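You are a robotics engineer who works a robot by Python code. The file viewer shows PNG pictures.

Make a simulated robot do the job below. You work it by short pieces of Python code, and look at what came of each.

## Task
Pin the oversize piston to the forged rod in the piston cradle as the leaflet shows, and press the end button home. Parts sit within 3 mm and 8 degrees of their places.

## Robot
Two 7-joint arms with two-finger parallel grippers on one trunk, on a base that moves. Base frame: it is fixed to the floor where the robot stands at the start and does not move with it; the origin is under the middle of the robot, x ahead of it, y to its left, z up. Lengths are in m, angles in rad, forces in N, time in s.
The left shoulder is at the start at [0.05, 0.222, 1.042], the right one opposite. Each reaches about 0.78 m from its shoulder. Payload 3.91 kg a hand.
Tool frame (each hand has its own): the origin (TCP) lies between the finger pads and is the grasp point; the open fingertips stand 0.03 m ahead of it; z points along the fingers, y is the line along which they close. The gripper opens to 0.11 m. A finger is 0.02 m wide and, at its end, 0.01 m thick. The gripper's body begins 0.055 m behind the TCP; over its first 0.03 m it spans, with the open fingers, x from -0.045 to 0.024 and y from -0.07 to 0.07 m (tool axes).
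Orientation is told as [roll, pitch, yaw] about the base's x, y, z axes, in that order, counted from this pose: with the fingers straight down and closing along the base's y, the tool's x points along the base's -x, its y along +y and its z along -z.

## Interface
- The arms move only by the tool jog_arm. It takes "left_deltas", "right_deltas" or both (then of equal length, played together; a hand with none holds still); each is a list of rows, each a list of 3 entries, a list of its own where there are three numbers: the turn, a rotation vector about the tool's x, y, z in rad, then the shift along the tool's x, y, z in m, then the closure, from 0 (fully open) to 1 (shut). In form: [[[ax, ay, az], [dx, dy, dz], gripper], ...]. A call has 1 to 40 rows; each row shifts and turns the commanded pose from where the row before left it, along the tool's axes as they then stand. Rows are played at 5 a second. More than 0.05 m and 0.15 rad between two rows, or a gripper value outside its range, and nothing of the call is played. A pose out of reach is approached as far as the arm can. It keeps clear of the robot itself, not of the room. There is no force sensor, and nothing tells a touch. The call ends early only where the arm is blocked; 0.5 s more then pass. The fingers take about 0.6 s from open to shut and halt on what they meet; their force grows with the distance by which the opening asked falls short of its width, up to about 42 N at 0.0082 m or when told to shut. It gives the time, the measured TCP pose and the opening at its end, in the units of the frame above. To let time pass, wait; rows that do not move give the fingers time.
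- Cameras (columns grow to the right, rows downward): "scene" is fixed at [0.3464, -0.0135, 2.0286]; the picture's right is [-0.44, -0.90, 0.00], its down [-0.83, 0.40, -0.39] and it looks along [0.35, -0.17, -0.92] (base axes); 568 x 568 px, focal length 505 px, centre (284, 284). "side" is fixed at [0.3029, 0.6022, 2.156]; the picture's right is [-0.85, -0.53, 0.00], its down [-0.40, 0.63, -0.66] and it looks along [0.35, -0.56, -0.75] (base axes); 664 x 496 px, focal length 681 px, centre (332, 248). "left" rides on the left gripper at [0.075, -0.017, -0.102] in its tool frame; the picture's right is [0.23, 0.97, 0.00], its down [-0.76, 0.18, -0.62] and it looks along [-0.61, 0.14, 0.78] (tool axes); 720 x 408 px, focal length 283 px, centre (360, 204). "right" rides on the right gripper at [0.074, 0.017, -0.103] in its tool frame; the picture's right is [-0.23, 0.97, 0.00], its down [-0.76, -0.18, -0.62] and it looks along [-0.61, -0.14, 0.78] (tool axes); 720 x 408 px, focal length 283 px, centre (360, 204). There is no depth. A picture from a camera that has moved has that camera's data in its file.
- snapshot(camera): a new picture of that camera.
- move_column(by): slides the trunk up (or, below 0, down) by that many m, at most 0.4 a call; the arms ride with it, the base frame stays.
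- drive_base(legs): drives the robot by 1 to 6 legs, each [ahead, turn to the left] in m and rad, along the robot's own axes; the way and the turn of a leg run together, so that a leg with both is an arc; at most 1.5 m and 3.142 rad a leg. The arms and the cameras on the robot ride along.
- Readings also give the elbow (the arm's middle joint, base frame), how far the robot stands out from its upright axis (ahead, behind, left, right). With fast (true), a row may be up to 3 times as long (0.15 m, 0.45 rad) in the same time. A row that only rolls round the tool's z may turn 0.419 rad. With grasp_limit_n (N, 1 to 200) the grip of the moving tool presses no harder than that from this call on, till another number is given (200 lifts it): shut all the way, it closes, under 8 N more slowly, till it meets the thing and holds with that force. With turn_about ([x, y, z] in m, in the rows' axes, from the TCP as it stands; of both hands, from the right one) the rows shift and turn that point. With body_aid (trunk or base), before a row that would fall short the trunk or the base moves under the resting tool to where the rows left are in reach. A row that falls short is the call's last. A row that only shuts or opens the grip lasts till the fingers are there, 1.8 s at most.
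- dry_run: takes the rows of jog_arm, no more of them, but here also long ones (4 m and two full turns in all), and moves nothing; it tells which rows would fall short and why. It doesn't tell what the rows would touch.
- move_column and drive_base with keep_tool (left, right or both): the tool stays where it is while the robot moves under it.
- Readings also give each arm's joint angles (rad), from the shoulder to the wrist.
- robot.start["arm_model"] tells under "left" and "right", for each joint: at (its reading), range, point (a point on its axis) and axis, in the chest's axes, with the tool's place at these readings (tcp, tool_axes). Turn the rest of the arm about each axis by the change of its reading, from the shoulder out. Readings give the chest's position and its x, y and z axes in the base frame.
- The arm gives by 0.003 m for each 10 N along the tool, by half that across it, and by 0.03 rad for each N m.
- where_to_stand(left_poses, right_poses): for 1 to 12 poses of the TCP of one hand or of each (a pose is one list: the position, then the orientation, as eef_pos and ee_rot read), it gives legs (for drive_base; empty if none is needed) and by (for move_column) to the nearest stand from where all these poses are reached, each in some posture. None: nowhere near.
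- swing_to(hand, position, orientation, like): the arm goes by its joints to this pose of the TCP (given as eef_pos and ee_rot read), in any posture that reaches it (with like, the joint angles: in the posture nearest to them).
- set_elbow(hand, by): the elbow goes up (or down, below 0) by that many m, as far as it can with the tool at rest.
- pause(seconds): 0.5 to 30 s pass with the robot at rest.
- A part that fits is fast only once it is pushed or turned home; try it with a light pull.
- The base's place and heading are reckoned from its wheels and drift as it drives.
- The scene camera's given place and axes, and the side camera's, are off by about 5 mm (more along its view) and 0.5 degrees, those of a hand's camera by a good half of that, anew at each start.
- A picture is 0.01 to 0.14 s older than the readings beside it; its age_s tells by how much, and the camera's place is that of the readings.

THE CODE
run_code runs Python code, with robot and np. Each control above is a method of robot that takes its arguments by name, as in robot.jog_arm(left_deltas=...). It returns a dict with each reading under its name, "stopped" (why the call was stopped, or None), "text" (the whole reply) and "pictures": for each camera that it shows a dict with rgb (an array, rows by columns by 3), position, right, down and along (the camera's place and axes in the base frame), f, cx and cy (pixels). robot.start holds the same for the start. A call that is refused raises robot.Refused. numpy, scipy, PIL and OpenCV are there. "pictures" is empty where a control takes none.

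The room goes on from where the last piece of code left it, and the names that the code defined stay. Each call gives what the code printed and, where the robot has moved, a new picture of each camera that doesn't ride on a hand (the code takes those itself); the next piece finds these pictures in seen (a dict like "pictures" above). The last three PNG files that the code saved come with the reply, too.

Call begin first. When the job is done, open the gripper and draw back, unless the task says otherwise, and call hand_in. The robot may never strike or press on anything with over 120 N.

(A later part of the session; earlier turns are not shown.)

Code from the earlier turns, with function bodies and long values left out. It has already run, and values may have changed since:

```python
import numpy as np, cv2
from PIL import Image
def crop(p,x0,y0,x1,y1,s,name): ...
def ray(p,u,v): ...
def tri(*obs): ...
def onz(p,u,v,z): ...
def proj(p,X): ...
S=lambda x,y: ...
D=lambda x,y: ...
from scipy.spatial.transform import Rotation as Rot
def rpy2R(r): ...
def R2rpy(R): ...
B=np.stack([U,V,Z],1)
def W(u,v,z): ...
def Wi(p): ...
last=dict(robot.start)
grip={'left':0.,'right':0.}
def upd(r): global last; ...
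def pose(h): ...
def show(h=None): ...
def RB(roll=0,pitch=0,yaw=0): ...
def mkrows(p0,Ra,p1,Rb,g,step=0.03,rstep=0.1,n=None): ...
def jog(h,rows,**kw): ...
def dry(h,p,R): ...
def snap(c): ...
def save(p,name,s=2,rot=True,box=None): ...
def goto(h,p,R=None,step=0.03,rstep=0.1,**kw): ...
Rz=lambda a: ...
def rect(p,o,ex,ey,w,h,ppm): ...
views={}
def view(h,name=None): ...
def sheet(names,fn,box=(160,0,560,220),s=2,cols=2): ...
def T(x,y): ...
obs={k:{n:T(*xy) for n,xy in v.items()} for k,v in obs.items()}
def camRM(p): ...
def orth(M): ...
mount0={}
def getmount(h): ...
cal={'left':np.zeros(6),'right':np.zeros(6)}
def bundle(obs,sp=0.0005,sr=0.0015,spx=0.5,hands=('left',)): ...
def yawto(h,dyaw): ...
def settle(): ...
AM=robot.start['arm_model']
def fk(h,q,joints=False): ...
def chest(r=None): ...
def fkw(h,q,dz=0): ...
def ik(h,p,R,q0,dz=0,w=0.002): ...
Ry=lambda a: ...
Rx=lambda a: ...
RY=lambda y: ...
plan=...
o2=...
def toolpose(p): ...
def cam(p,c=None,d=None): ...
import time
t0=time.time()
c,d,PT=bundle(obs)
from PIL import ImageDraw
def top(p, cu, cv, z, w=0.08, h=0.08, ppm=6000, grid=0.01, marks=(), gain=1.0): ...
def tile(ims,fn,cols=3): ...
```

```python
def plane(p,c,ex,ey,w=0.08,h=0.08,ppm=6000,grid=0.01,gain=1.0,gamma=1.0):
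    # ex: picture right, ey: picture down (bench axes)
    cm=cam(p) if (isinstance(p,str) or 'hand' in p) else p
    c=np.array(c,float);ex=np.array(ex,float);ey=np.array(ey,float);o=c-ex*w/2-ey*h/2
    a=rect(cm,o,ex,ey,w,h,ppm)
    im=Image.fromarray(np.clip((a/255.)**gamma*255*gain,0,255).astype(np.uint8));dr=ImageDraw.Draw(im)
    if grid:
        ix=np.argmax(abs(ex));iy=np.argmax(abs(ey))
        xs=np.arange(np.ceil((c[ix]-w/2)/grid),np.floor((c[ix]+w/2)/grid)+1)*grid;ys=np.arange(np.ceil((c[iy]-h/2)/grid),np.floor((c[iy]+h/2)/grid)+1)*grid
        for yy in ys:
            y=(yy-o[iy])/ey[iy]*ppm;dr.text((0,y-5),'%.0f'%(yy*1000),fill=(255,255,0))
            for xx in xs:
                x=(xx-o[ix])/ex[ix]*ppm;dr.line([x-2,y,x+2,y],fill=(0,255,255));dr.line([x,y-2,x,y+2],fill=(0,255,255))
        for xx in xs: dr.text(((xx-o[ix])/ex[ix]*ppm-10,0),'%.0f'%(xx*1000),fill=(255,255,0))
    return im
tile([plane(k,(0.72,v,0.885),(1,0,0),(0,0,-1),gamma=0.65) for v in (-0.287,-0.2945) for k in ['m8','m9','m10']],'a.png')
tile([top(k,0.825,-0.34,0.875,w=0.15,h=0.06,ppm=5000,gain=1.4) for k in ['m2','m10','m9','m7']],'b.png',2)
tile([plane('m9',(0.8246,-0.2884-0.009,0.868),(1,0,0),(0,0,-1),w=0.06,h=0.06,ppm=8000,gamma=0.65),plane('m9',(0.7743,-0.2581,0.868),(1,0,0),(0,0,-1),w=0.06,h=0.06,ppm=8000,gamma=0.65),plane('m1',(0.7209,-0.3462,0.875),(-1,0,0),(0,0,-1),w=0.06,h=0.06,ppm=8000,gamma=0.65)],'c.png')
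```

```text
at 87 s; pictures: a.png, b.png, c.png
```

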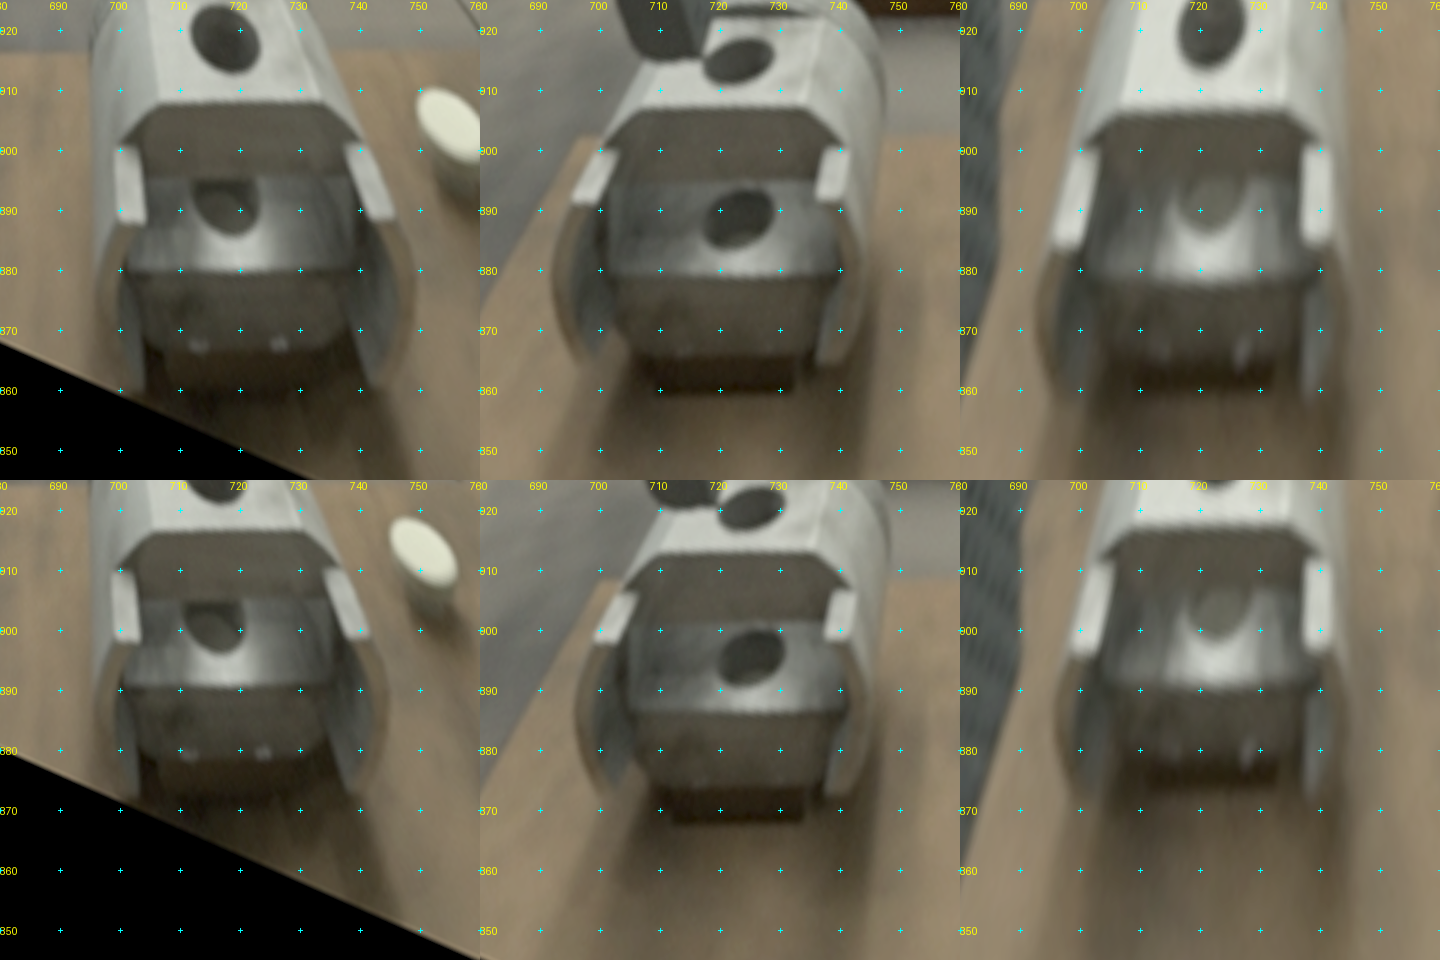

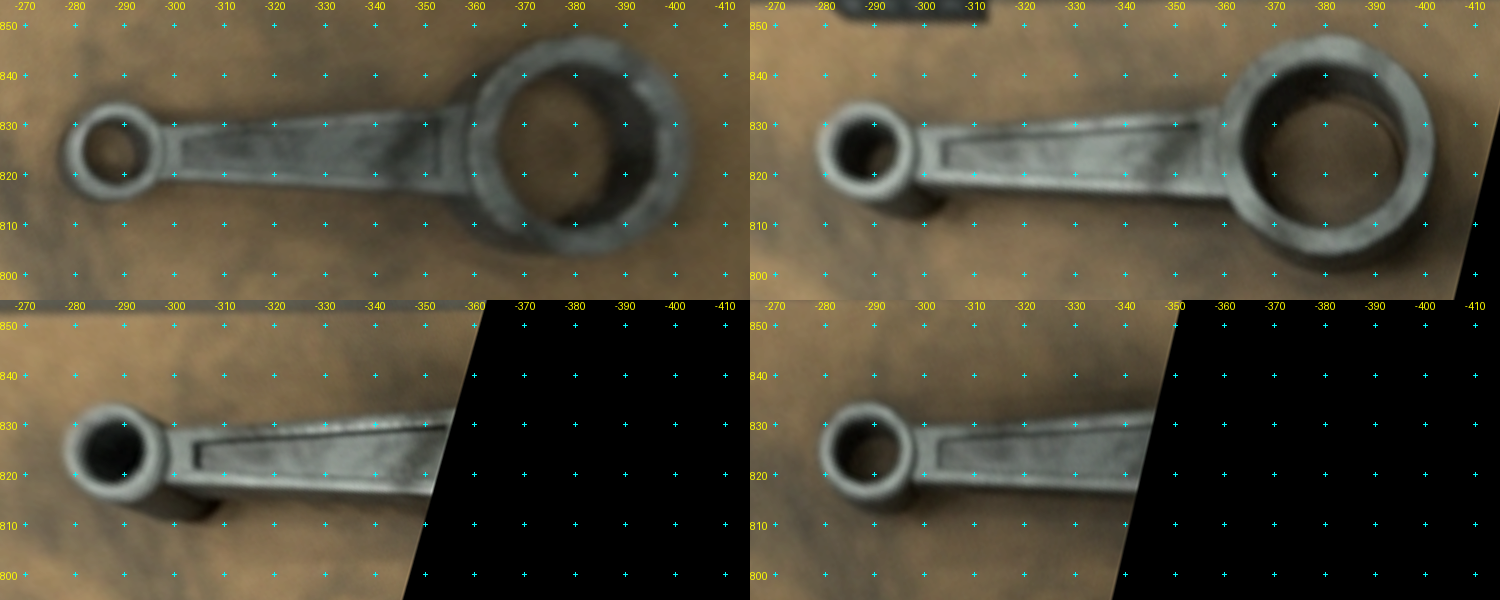

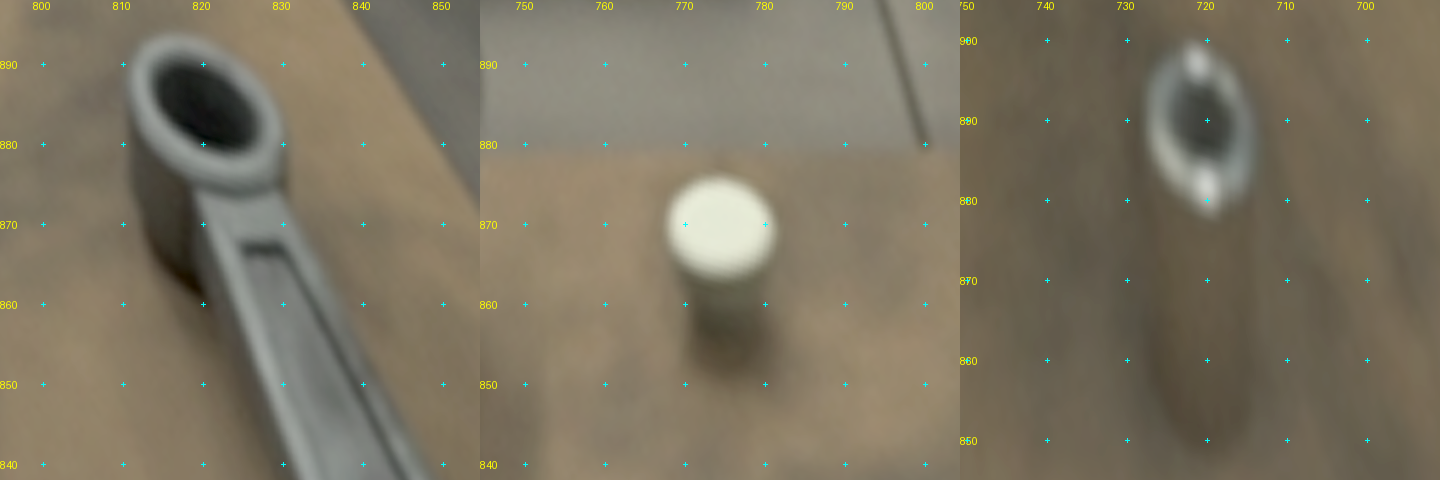

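```python
def mv(h,d=(0,0,0),rv=(0,0,0),step=0.02,rstep=0.08,n=None,about=None,**kw):
    # relative move in bench axes; about: bench point that the turn goes around
    p,R=pose(h);Rd=Rot.from_rotvec(B@np.array(rv,float)).as_matrix();p1=p+B@np.array(d,float)
    if about is not None: a=B@np.array(about);p1=p1+(a+Rd@(p-a))-p
    return jog(h,mkrows(p,R,p1,Rd@R,grip[h],step,rstep,n),**kw)
def setgrip(h,gap,**kw):
    grip[h]=float(np.clip(1-gap/0.11,0,1));r=jog(h,[[[0,0,0],[0,0,0],grip[h]]],**kw);return r
def look(h,name=None):
    settle();p=view(h,name);tp,Rt=toolpose(p);print(name,h,'tcp',tp,'rpy',R2rpy(Rt),'gap',last[h+'_finger_gap']);return p
def fix(h,t,R,p=None,n=2):
    # correct by the fused estimate
    p=p or view(h);tp,Rt=toolpose(p)
    return mv(h,np.array(t)-tp,Rot.from_matrix((B.T@R)@Rt.T).as_rotvec(),n=n)
goto('right',W(0.745,-0.12,1.0),RY(90),rstep=0.14)
goto('right',W(0.7202,-0.2803,0.99),RY(90.2))
setgrip('right',0.068)
goto('right',W(0.7202,-0.2803,0.955),RY(90.2))
p=look('right','p1');save(p,'a.png',3,box=(130,0,600,230))
tile([top('p1',0.72,-0.275,0.9075,marks=[(0.7202,-0.2763,0.0063)])],'b.png',1)
```

```text
p1 right tcp [ 0.7205 -0.2809  0.9537] rpy [ 0.0032 -0.0041  1.5674] gap 0.0684
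at 93 s; pictures: scene, side, a.png, b.png
```

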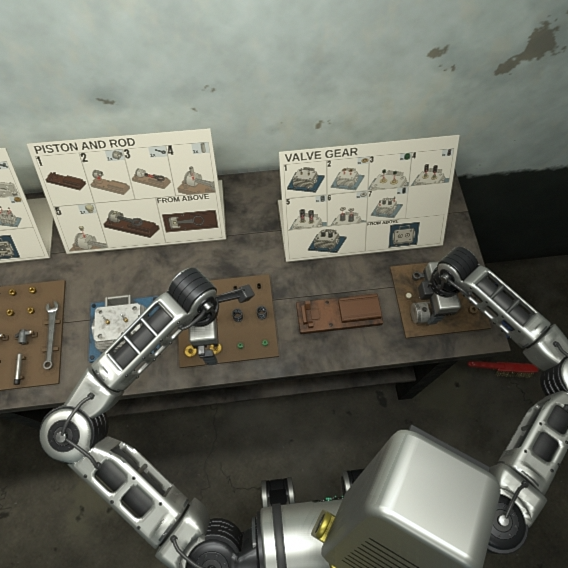

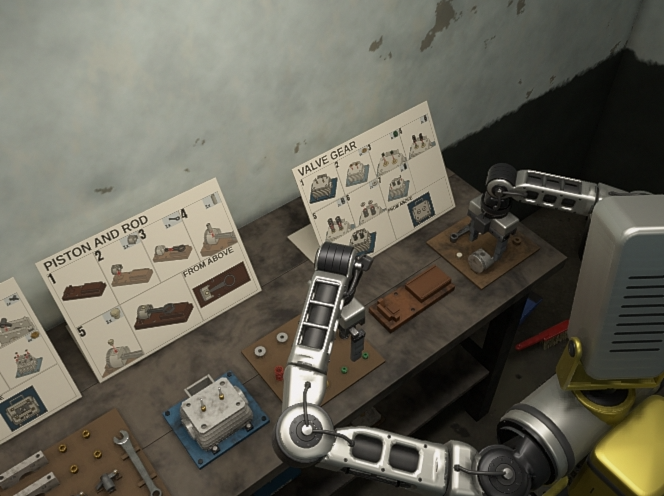

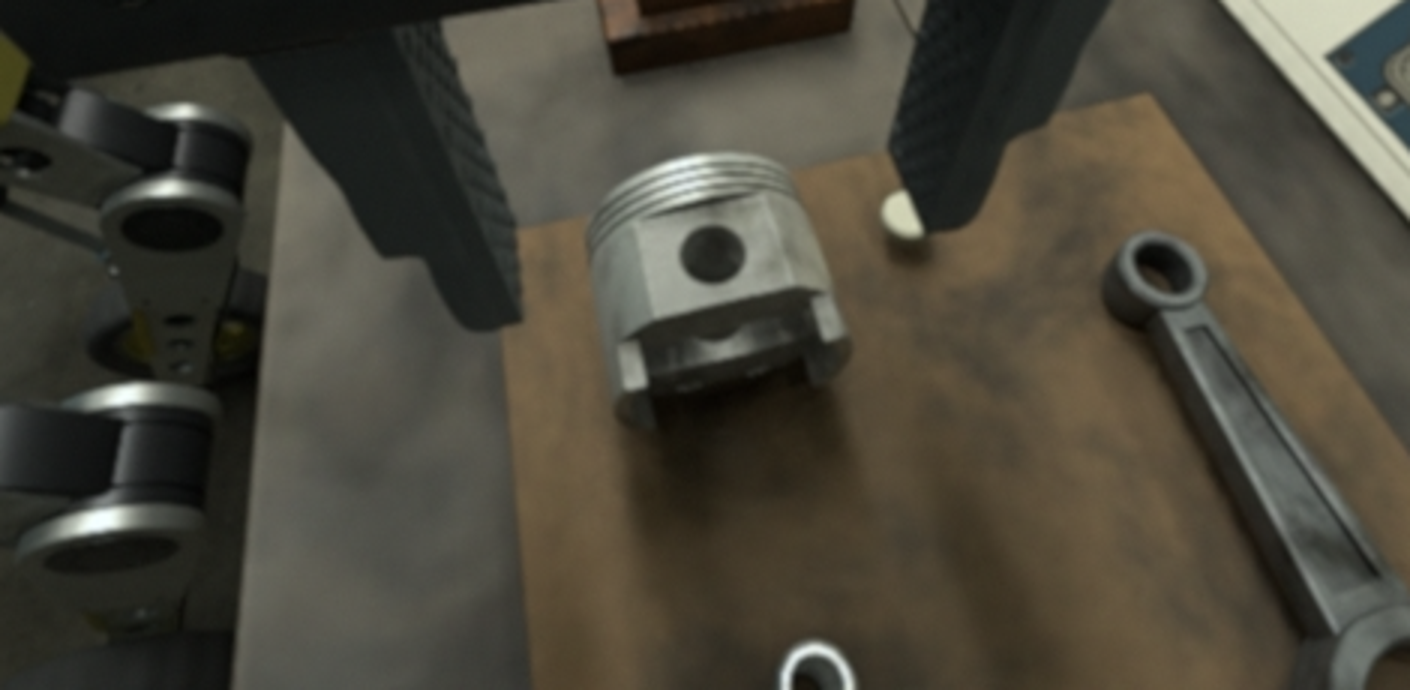

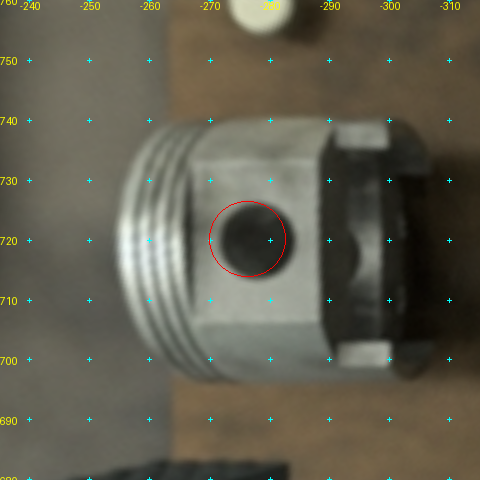

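```python
def toolcam(p):
    if isinstance(p,str): p=views[p]
    h=p['hand'];t,M=mount0[h];c=cal[h];Rc=M@Rot.from_rotvec(c[3:]).as_matrix()
    return dict(rgb=p['rgb'],position=t+c[:3],right=Rc[:,0],down=Rc[:,1],along=Rc[:,2],f=p['f'],cx=p['cx'],cy=p['cy'])
def onplane(cm,u,v,ax,val):
    o,dd=ray(cm,u,v);return o+dd*(val-o[ax])/dd[ax]
tc=toolcam('p1');T3=lambda x,y:(600-x/3,230-y/3)
print(onplane(tc,*T3(521,321),1,0.0342),onplane(tc,*T3(519,232),1,0.0342),onplane(tc,*T3(925,232),1,-0.0342),onplane(tc,*T3(889,148),1,-0.0342))
print(onplane(tc,*T(181,212),1,0.055),onplane(tc,*T(612,120),1,-0.055),onplane(tc,*T(581,66),1,-0.055))
tl=toolcam('c2');print('left',onplane(tl,*T(189,121),1,0.055),onplane(tl,*T(218,66),1,0.055),onplane(tl,*T(615,213),1,-0.055))
mv('right',(-0.0002,0.0005,-0.0472),(0,0,0.006),step=0.012)
p=look('right','p2');save(p,'a.png',3,box=(130,0,600,230))
```

```text
[0.0146 0.0342 0.0201] [-0.005   0.0342  0.0274] [ 0.0106 -0.0342  0.0283] [-0.0073 -0.0342  0.0281]
[0.0116 0.055  0.026 ] [ 0.0113 -0.055   0.0278] [-0.0074 -0.055   0.0288]
left [0.0095 0.055  0.0305] [-0.009   0.055   0.0306] [ 0.0116 -0.055   0.0271]
p2 right tcp [ 0.7191 -0.2796  0.9085] rpy [ 0.0051 -0.0047  1.5749] gap 0.0684
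at 95 s; pictures: scene, side, a.png
```

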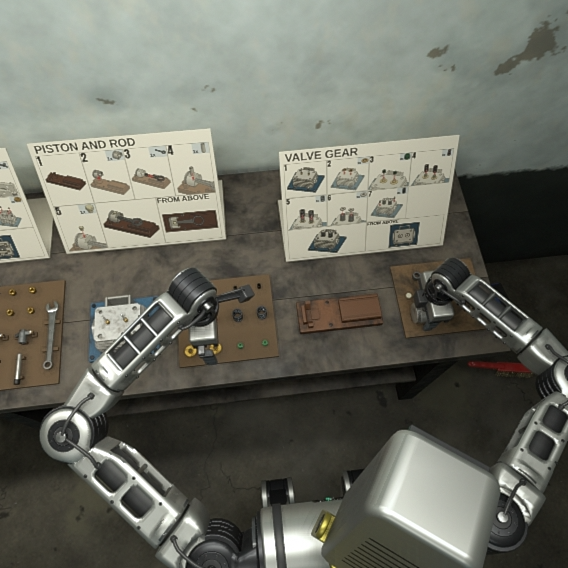

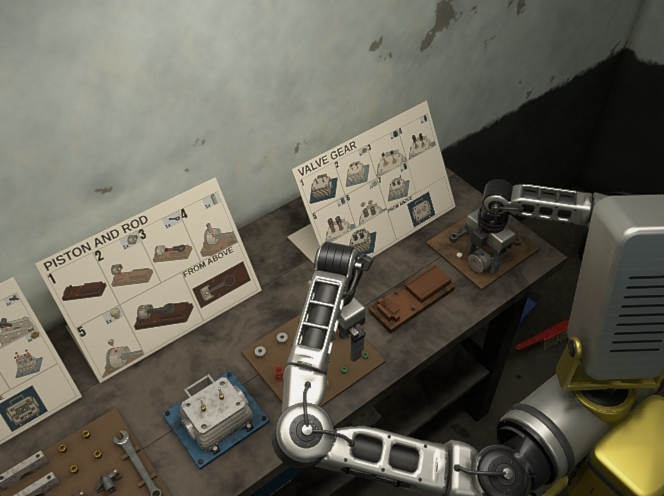

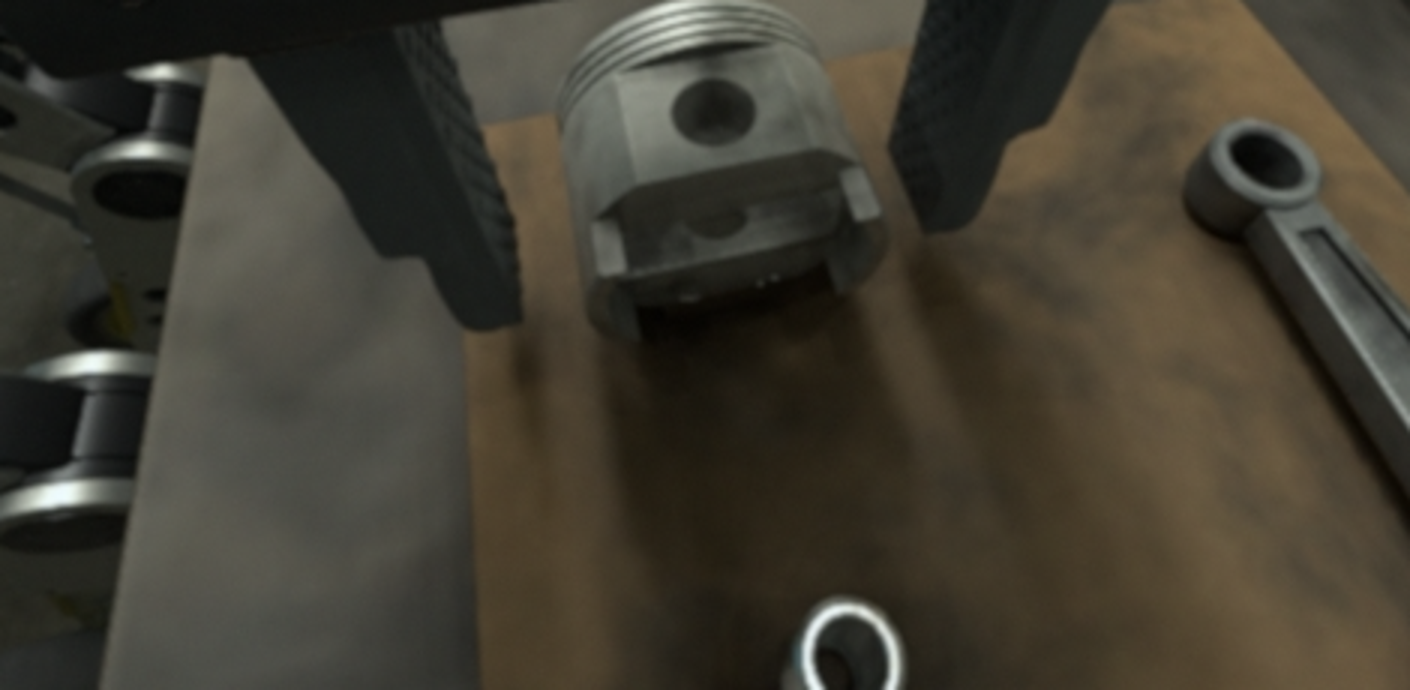

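```python
print(onplane(toolcam('p2'),*T3(713,111),2,0.001),onplane(cam('p2'),*T3(713,111),2,0.9075))
mv('right',(0.0005,0,-0.001),n=1)
setgrip('right',0.052);
p=look('right','p3')
setgrip('right',0.0,grasp_limit_n=25)
p=look('right','p4')
mv('right',(0,0,0.02),step=0.005)
p=look('right','p5')
sheet(['p2','p3','p4','p5'],'a.png',box=(240,80,480,230),s=3.2)
```

```text
[-0.0035  0.0001  0.001 ] [ 0.719  -0.276   0.9075]
p3 right tcp [ 0.7214 -0.2806  0.9068] rpy [ 0.0046 -0.004   1.5751] gap 0.0523
p4 right tcp [ 0.7214 -0.2807  0.9067] rpy [ 0.0047 -0.004   1.5749] gap 0.0491
p5 right tcp [ 0.7206 -0.2793  0.9264] rpy [ 0.0054 -0.0027  1.5753] gap 0.0491
at 99 s; pictures: scene, side, a.png
```

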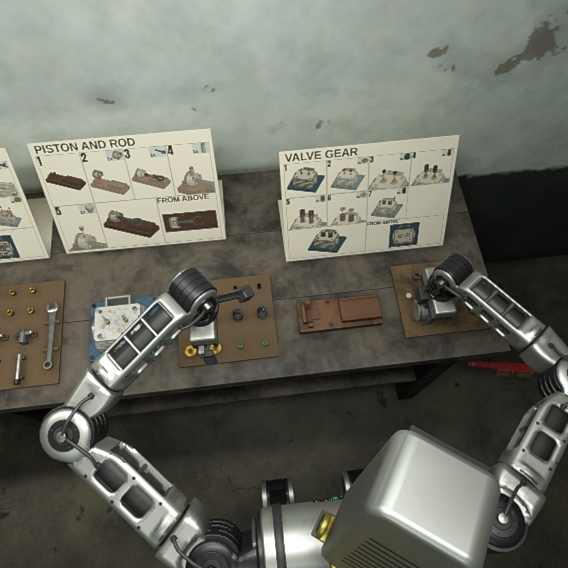

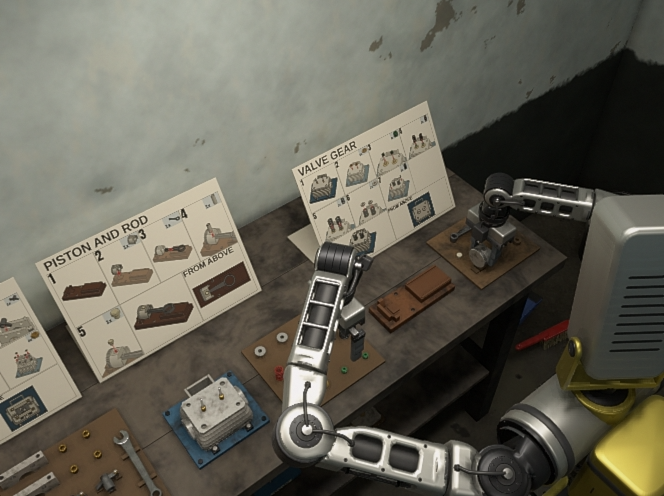

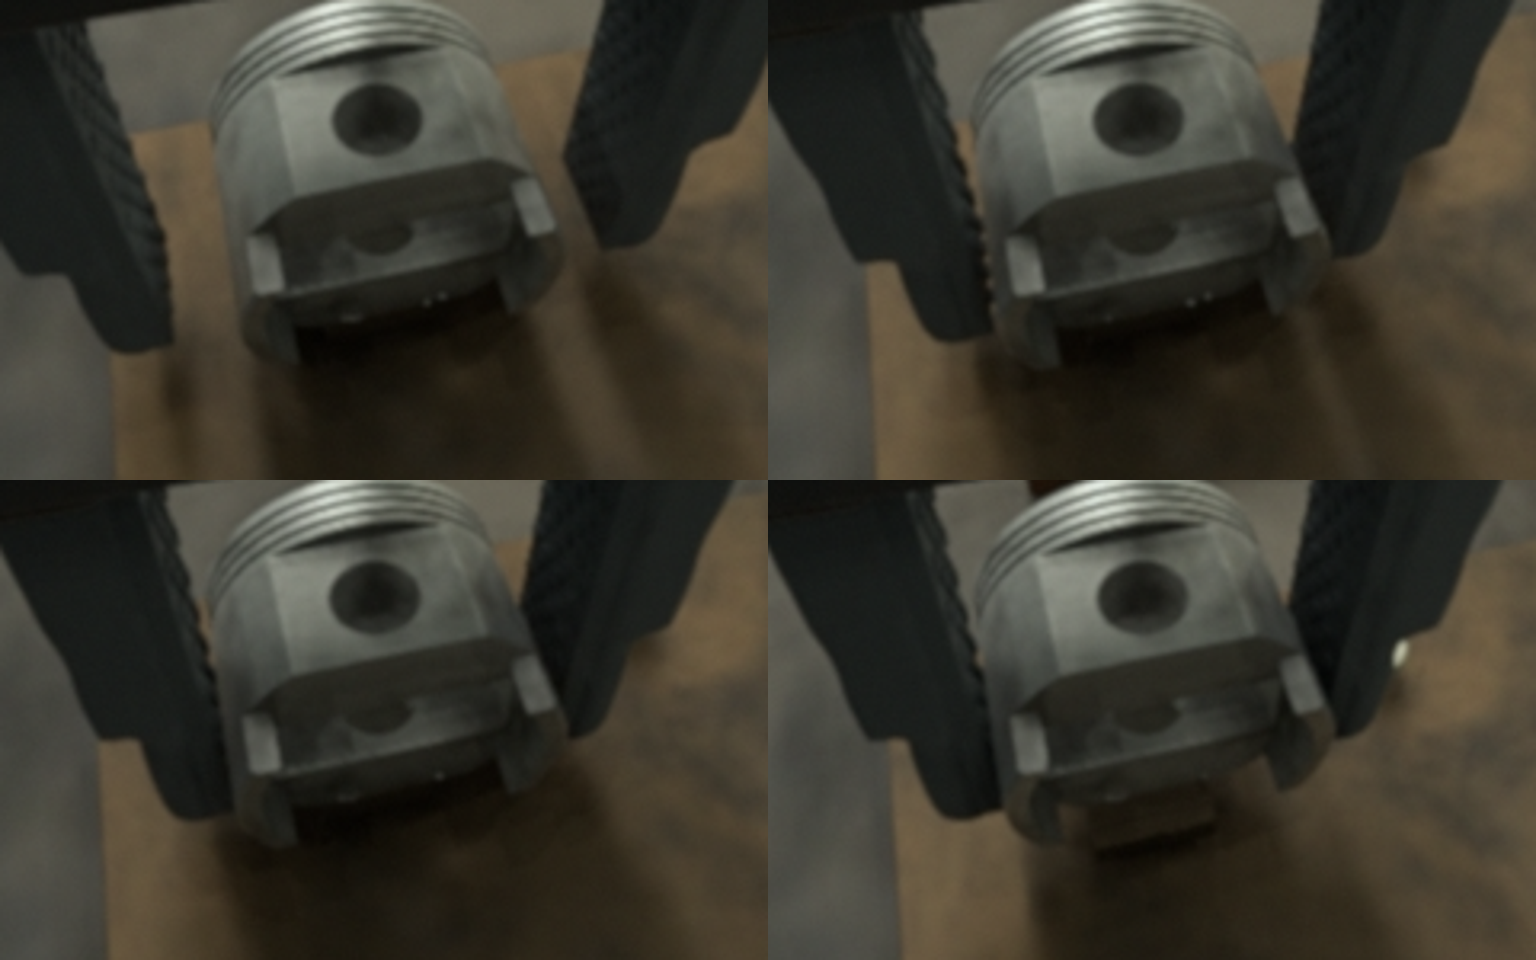

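```python
Rp=RB(0.005,-0.004,1.579)
goto('right',W(0.7206,-0.28,0.985),Rp,step=0.02)
goto('right',W(0.7473,-0.0207,0.985),Rp,step=0.03)
goto('right',W(0.7473,-0.0207,0.945),Rp,step=0.015)
p=look('right','p6');save(p,'a.png',3,box=(130,0,600,230))
def sidepose(tg,dist=0.19,az=-10,el=25,inside=9):
    a,e=np.radians(az),np.radians(el)
    dv=np.array([np.cos(a)*np.cos(e),np.sin(a)*np.cos(e),-np.sin(e)]);C=np.array(tg)-dv*dist
    x=np.array([np.sin(a),-np.cos(a),0]);R=np.stack([x,np.cross(dv,x),dv],1)@Ry(np.radians(inside))
    t=mount0['left'][0]+cal['left'][:3]
    return C-R@t,R
tL,RL=sidepose((0.747,-0.016,0.915));print(tL,RL)
def gcorners(t,R):
    return np.array([t+R@np.array([x,y,z]) for x in(-0.045,0.024) for y in(-0.07,0.07) for z in(-0.055,-0.085)])
print(gcorners(tL,RL),tL+RL[:,2]*0.03)
q,e=ik('left',W(*tL),B@RL,np.array(last['left_joint angles']));print(q,e,Wi(fkw('left',q)[2]))
```

```text
p6 right tcp [ 0.7498 -0.0217  0.9457] rpy [ 0.0063 -0.0018  1.5753] gap 0.0491
[0.6796 0.0507 0.9317] [[-0.3111 -0.4162  0.8544]
 [-0.9481  0.0734 -0.3095]
 [ 0.0661 -0.9063 -0.4174]]
[[0.6758 0.1052 1.0151]
 [0.6502 0.1145 1.0276]
 [0.6175 0.1155 0.8882]
 [0.5919 0.1248 0.9008]
 [0.6543 0.0398 1.0197]
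 [0.6287 0.0491 1.0322]
 [0.5961 0.0501 0.8928]
 [0.5704 0.0594 0.9053]] [0.7053 0.0414 0.9192]
[ 2.0917  0.0385 -2.5656  2.1696 -2.8623  1.1541  1.0351] 0.02348660203828128 [[0.2667 0.1585 1.1434]
 [0.2663 0.2229 1.1434]
 [0.3436 0.2269 1.1878]
 [0.5329 0.2253 1.2771]
 [0.5405 0.1765 1.1968]
 [0.5158 0.084  1.0259]
 [0.5629 0.0721 1.0001]]
at 104 s; pictures: scene, side, a.png
```

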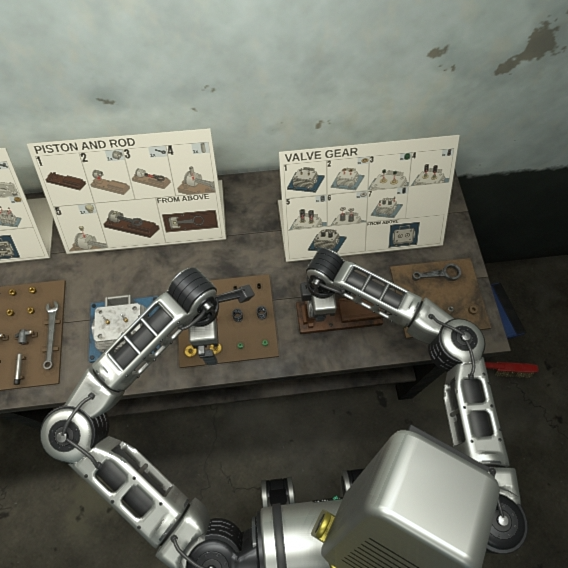

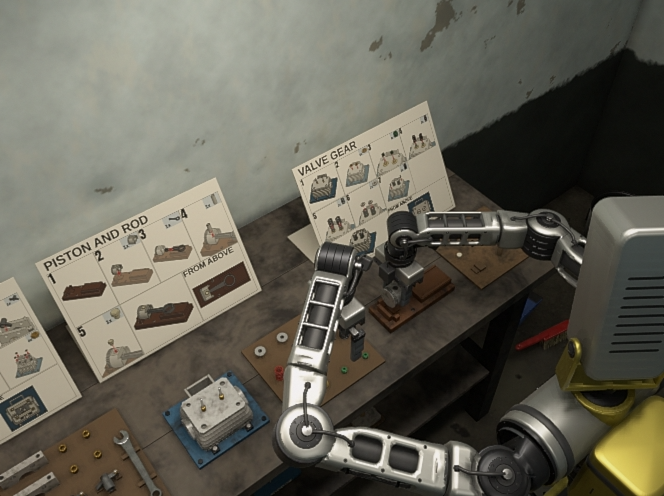

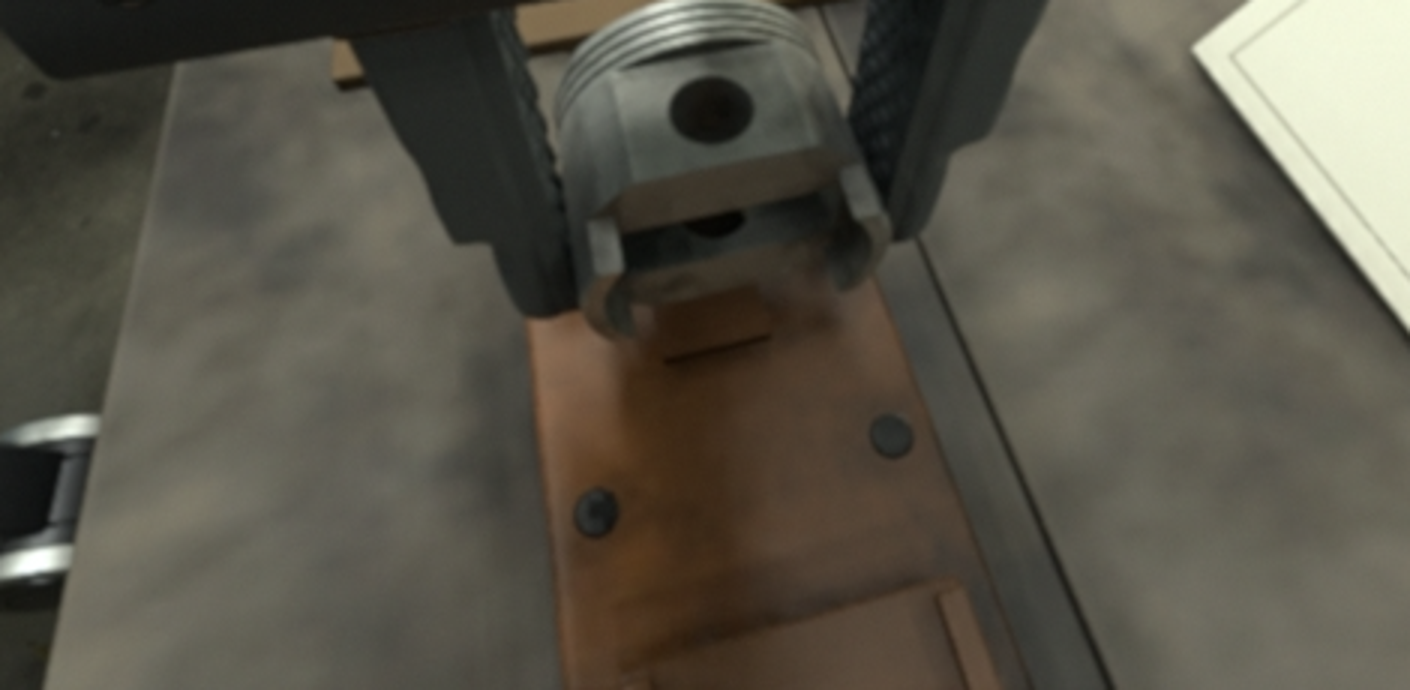

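```python
rng=np.random.default_rng(0)
def iks(h,p,R,n=25,dz=0):
    lo,hi=np.array(AM[h]['range']).T;out=[]
    for i in range(n):
        q,e=ik(h,p,R,lo+(hi-lo)*(0.15+0.7*rng.random(7)),dz,w=0.001)
        if e<0.001: out.append((min((q-lo).min(),(hi-q).min()),q,Wi(fkw(h,q,dz)[2][3])))
    return sorted(out,key=lambda x:-x[0])
for m,q,el in iks('left',W(*tL),B@RL)[:12]: print(round(m,2),q.round(2),el)
show('left')
dry('left',W(*(tL+[-0.05,0.08,0.08])),B@RL)
```

```text
0.33 [ 0.16  0.18 -0.57  2.18 -0.08 -1.12  1.98] [0.3308 0.2659 0.8554]
0.33 [ 0.04 -0.06 -0.41  2.18 -0.08 -1.1   1.66] [0.2953 0.1961 0.8477]
0.33 [ 0.13  0.12 -0.52  2.18 -0.08 -1.12  1.9 ] [0.3209 0.2486 0.8513]
0.33 [ 0.59  0.57 -1.05  2.18 -0.06 -1.16  2.6 ] [0.4188 0.3697 0.9332]
0.27 [ 0.72  0.62 -1.18  2.18 -0.05 -1.17  2.74] [0.4377 0.3821 0.9584]
0.22 [-0.01 -0.18 -0.34  2.18 -0.07 -1.09  1.51] [0.2823 0.1626 0.8517]
0.0 [-0.08 -0.4  -0.23  2.18 -0.06 -1.07  1.25] [0.265  0.1025 0.8705]
0.0 [-0.08 -0.4  -0.23  2.18 -0.06 -1.07  1.25] [0.265  0.1024 0.8705]
0.0 [ 1.33  0.65 -1.83  2.18 -0.02 -1.19 -3.  ] [0.5051 0.3898 1.0795]
0.0 [-0.08 -0.4  -0.23  2.18 -0.06 -1.07  1.25] [0.265  0.1024 0.8705]
left uvz [0.6589 0.2195 1.0992] rpy(bench) [-0.001  0.002  1.576] gap 0.11 q [1.871, 0.813, -1.497, 1.686, -1.325, 1.833, -0.66] elbow [0.474  0.4232 1.2075]
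left hand would fall short: row 8 (row 8: joint 4 at its end (1 is at the shoulder); short by 0.015 m and 0.14 rad; the last pose is in reach with the trunk moved by 0.05 m; with body_aid the robot looks for a place from which the rows are in reach)
at 104 s; pictures: scene, side
```

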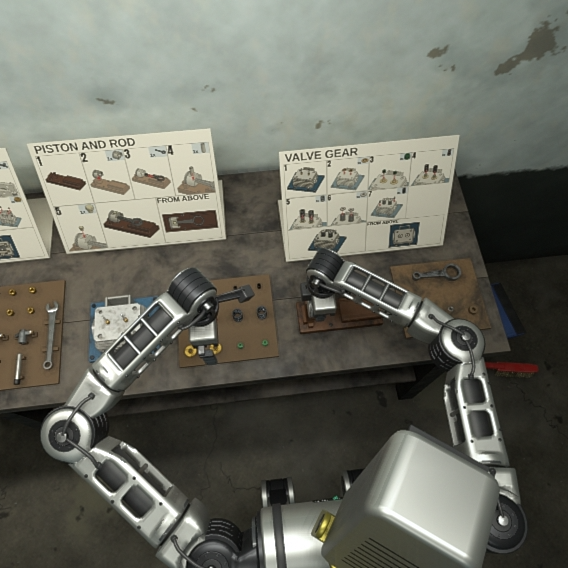

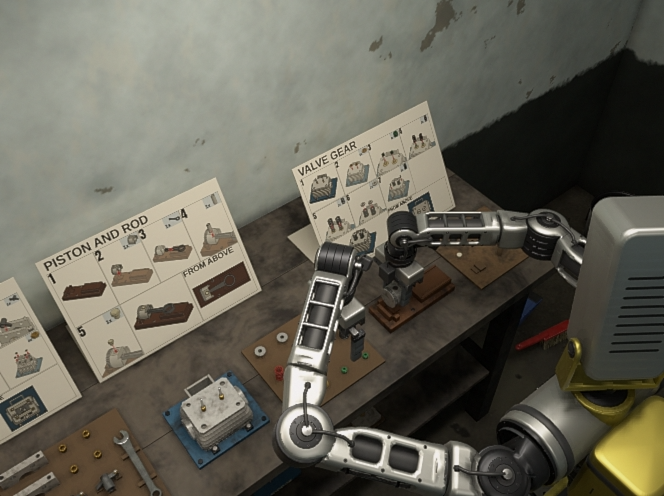

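```python
def pathcheck(h,qt,n=11):
    q0=np.array(last[h+'_joint angles'])
    for s in np.linspace(0,1,n):
        p,R,J=fkw(h,q0+(qt-q0)*s);print(round(s,2),'tip',Wi(p+0.03*R[:,2]),'cam',Wi(p+R@mount0[h][0]),'elb',Wi(J[3]),'wr',Wi(J[5]))
stage=np.array([0.72,0.24,1.08])
for m,q,el in iks('left',W(*stage),B@RL)[:8]: print(round(m,2),q.round(2),el)
qs,e=ik('left',W(*stage),B@RL,np.array([0.6,0.6,-0.7,2.2,-0.1,-1.3,2.2]));print(qs,e)
pathcheck('left',qs)
```

```text
0.31 [ 1.52  1.32 -1.46  2.2   0.82 -0.71  2.52] [0.358  0.5067 1.1412]
0.31 [ 0.88  1.21 -0.73  2.2   0.86 -0.87  2.32] [0.3636 0.4979 1.081 ]
0.31 [ 0.76  1.15 -0.57  2.2   0.87 -0.93  2.25] [0.3664 0.4914 1.0606]
0.31 [ 0.59  0.98 -0.32  2.2   0.85 -1.08  2.1 ] [0.3753 0.4674 1.0117]
0.31 [ 1.08  1.27 -0.96  2.2   0.85 -0.81  2.39] [0.3609 0.5031 1.1047]
0.31 [ 1.18  1.29 -1.08  2.2   0.85 -0.78  2.43] [0.36   0.5046 1.1145]
0.31 [ 1.47  1.32 -1.4   2.2   0.83 -0.72  2.51] [0.3582 0.5066 1.1376]
0.31 [ 0.59  0.98 -0.32  2.2  -2.29  1.09 -1.04] [0.3755 0.467  1.0113]
[ 0.5396  0.8706 -0.2156  2.1991  0.8341 -1.1712  2.0158] 4.789962483018957e-05
0.0 tip [0.6596 0.2207 1.069 ] cam [0.6773 0.1456 1.2001] elb [0.4736 0.4269 1.2096] wr [0.6597 0.2208 1.289 ]
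0.1 tip [0.6443 0.1236 1.0723] cam [0.6824 0.1148 1.2194] elb [0.4787 0.4284 1.1835] wr [0.6545 0.2168 1.2713]
0.2 tip [0.6254 0.0481 1.1155] cam [0.6907 0.1079 1.2393] elb [0.4804 0.4301 1.1572] wr [0.648  0.2164 1.2554]
0.3 tip [0.6187 0.0083 1.1832] cam [0.7019 0.1192 1.246 ] elb [0.4786 0.432  1.131 ] wr [0.6404 0.2195 1.2408]
0.4 tip [0.6331 0.0071 1.2526] cam [0.7096 0.1374 1.2346] elb [0.4735 0.4341 1.1053] wr [0.632  0.2257 1.2272]
0.5 tip [0.6682 0.0376 1.3015] cam [0.7075 0.1529 1.2104] elb [0.4651 0.4362 1.0807] wr [0.6226 0.2344 1.2143]
0.6 tip [0.7144 0.0864 1.3147] cam [0.6937 0.1621 1.1844] elb [0.4536 0.4386 1.0575] wr [0.6122 0.2453 1.202 ]
0.7 tip [0.7575 0.1386 1.2882] cam [0.672  0.1673 1.1657] elb [0.4392 0.441  1.0361] wr [0.6006 0.2577 1.1903]
0.8 tip [0.783  0.1827 1.2284] cam [0.6493 0.1734 1.1562] elb [0.4222 0.4435 1.0168] wr [0.5877 0.2712 1.1791]
0.9 tip [0.7803 0.2131 1.1493] cam [0.631  0.1838 1.1512] elb [0.4029 0.446  1.0001] wr [0.5734 0.2851 1.1687]
1.0 tip [0.7456 0.2307 1.0675] cam [0.6174 0.1986 1.1429] elb [0.3816 0.4486 0.9861] wr [0.5576 0.2988 1.1592]
at 104 s; pictures: none, as the robot has not moved
```

```python
goto('left',W(0.63,0.42,1.10),RY(90));setgrip('left',0.0)
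stage=np.array([0.74,0.36,1.11])
qs,e=ik('left',W(*stage),B@RL,np.array([1.2,1.4,-1.0,2.0,0.9,-0.9,2.2]));print(qs,e);show('left')
pathcheck('left',qs)
```

```text
[ 1.1542  1.4643 -0.9757  1.9059  1.4698 -0.6198  1.7732] 5.998130390616298e-05
left uvz [0.6299 0.4219 1.1011] rpy(bench) [-0.002  0.002  1.572] gap 0.0001 q [1.888, 1.239, -1.494, 1.585, -1.454, 1.944, -1.204] elbow [0.3706 0.497  1.1802]
0.0 tip [0.6293 0.4209 1.0702] cam [0.6467 0.3459 1.2014] elb [0.3725 0.4982 1.1828] wr [0.6293 0.4213 1.2902]
0.1 tip [0.6475 0.3414 1.0726] cam [0.667  0.3249 1.2226] elb [0.3686 0.5007 1.1741] wr [0.6268 0.4217 1.2764]
0.2 tip [0.6583 0.2717 1.1066] cam [0.6856 0.3234 1.247 ] elb [0.3639 0.5032 1.1662] wr [0.6234 0.422  1.2634]
0.3 tip [0.6691 0.2272 1.1627] cam [0.7027 0.3396 1.2596] elb [0.3585 0.5054 1.1591] wr [0.6193 0.4224 1.2512]
0.4 tip [0.6864 0.2152 1.2246] cam [0.7151 0.3623 1.2512] elb [0.3526 0.5075 1.1529] wr [0.6146 0.4226 1.2398]
0.5 tip [0.7128 0.2337 1.2738] cam [0.7179 0.3775 1.2243] elb [0.3462 0.5095 1.1477] wr [0.6092 0.4227 1.2293]
0.6 tip [0.7454 0.2723 1.295 ] cam [0.7083 0.3771 1.1911] elb [0.3395 0.5113 1.1433] wr [0.6035 0.4225 1.2197]
0.7 tip [0.7767 0.3158 1.2811] cam [0.6884 0.3623 1.1662] elb [0.3326 0.513  1.14  ] wr [0.5973 0.4221 1.2109]
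0.8 tip [0.7962 0.3491 1.2347] cam [0.6652 0.3418 1.1578] elb [0.3255 0.5145 1.1377] wr [0.5909 0.4214 1.2029]
0.9 tip [0.7945 0.3617 1.1678] cam [0.6468 0.3257 1.1636] elb [0.3184 0.5159 1.1363] wr [0.5843 0.4203 1.1957]
1.0 tip [0.7656 0.3507 1.0975] cam [0.6374 0.3186 1.1729] elb [0.3114 0.5171 1.136 ] wr [0.5776 0.4188 1.1892]
at 107 s; pictures: scene, side
```

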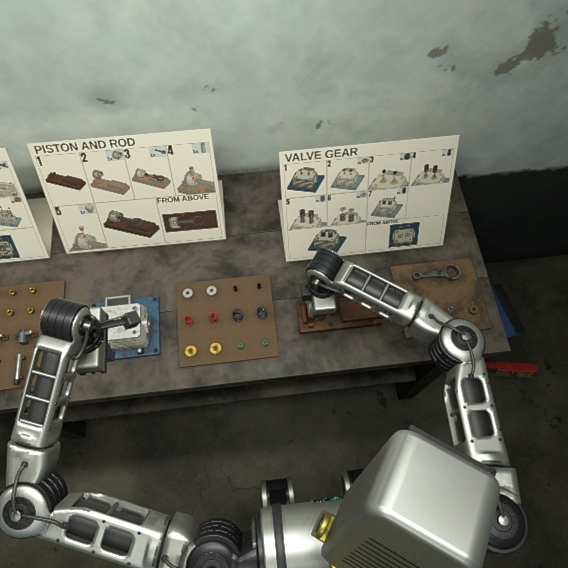

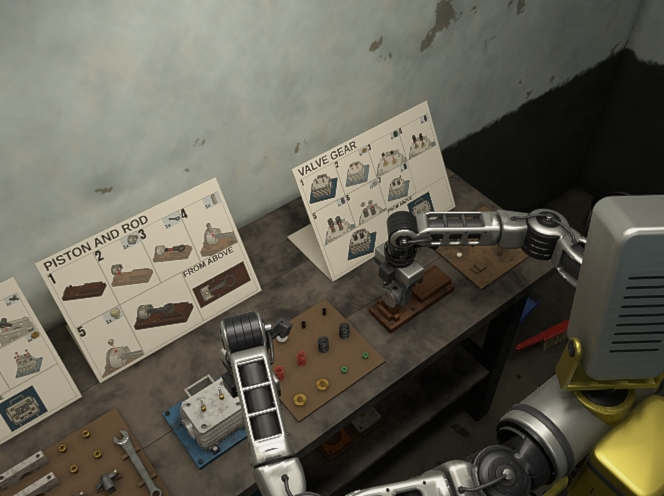

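```python
upd(robot.swing_to(hand='left',position=W(*stage).tolist(),orientation=R2rpy(B@RL).tolist(),like=qs.tolist()));show('left')
mid=tL+[0,0.06,0.06]
p0,Ra=pose('left')
print(robot.dry_run(left_deltas=mkrows(p0,Ra,W(*mid),B@RL,1.0)+mkrows(W(*mid),B@RL,W(*tL),B@RL,1.0))['text'])
```

```text
left uvz [0.7398 0.3612 1.11  ] rpy(bench) [-1.141  0.066  1.255] gap 0.0001 q [1.25, 1.47, -1.077, 1.908, 1.473, -0.611, 1.782] elbow [0.3139 0.518  1.1397]
every row is in reach
at 111 s; pictures: scene, side
```

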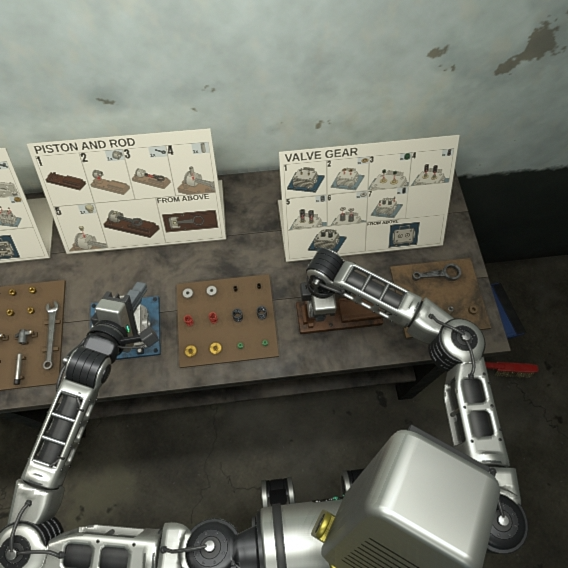

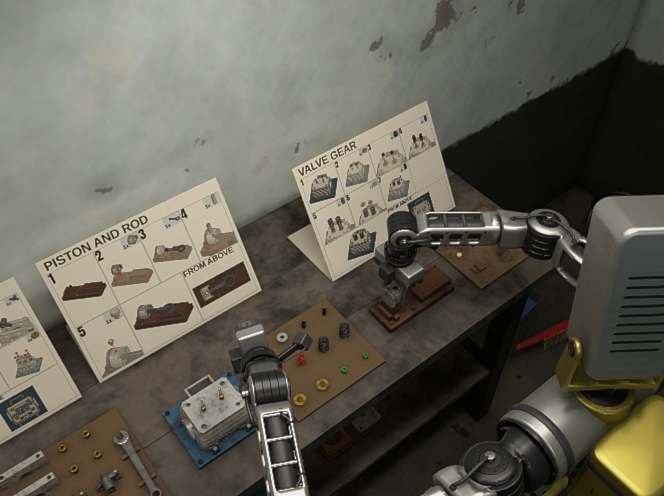

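```python
goto('left',W(*(tL+[0,0.06,0.06])),B@RL);show('left')
goto('left',W(*(tL+[-0.005,0.015,0.015])),B@RL,step=0.015);show('left')
p=look('left','s1')
def saveL(p,name,s=2,box=None):
    im=Image.fromarray(p['rgb'])
    if box: im=im.crop(box)
    im.resize((int(im.width*s),int(im.height*s)),Image.BICUBIC).rotate(-90,expand=True).save(name)
saveL(p,'a.png',2)
```

```text
left uvz [0.6785 0.1091 0.9916] rpy(bench) [-1.14   0.062  1.256] gap 0.0001 q [0.873, 0.86, -1.121, 2.335, 0.206, -1.152, 2.731] elbow [0.4255 0.4376 1.0154]
left uvz [0.6755 0.0656 0.9471] rpy(bench) [-1.136  0.068  1.252] gap 0.0001 q [0.675, 0.658, -1.087, 2.241, 0.007, -1.178, 2.662] elbow [0.4256 0.3921 0.9557]
s1 left tcp [0.6762 0.0661 0.9465] rpy [-1.1374  0.0707  1.2492] gap 0.0001
at 116 s; pictures: scene, side, a.png
```

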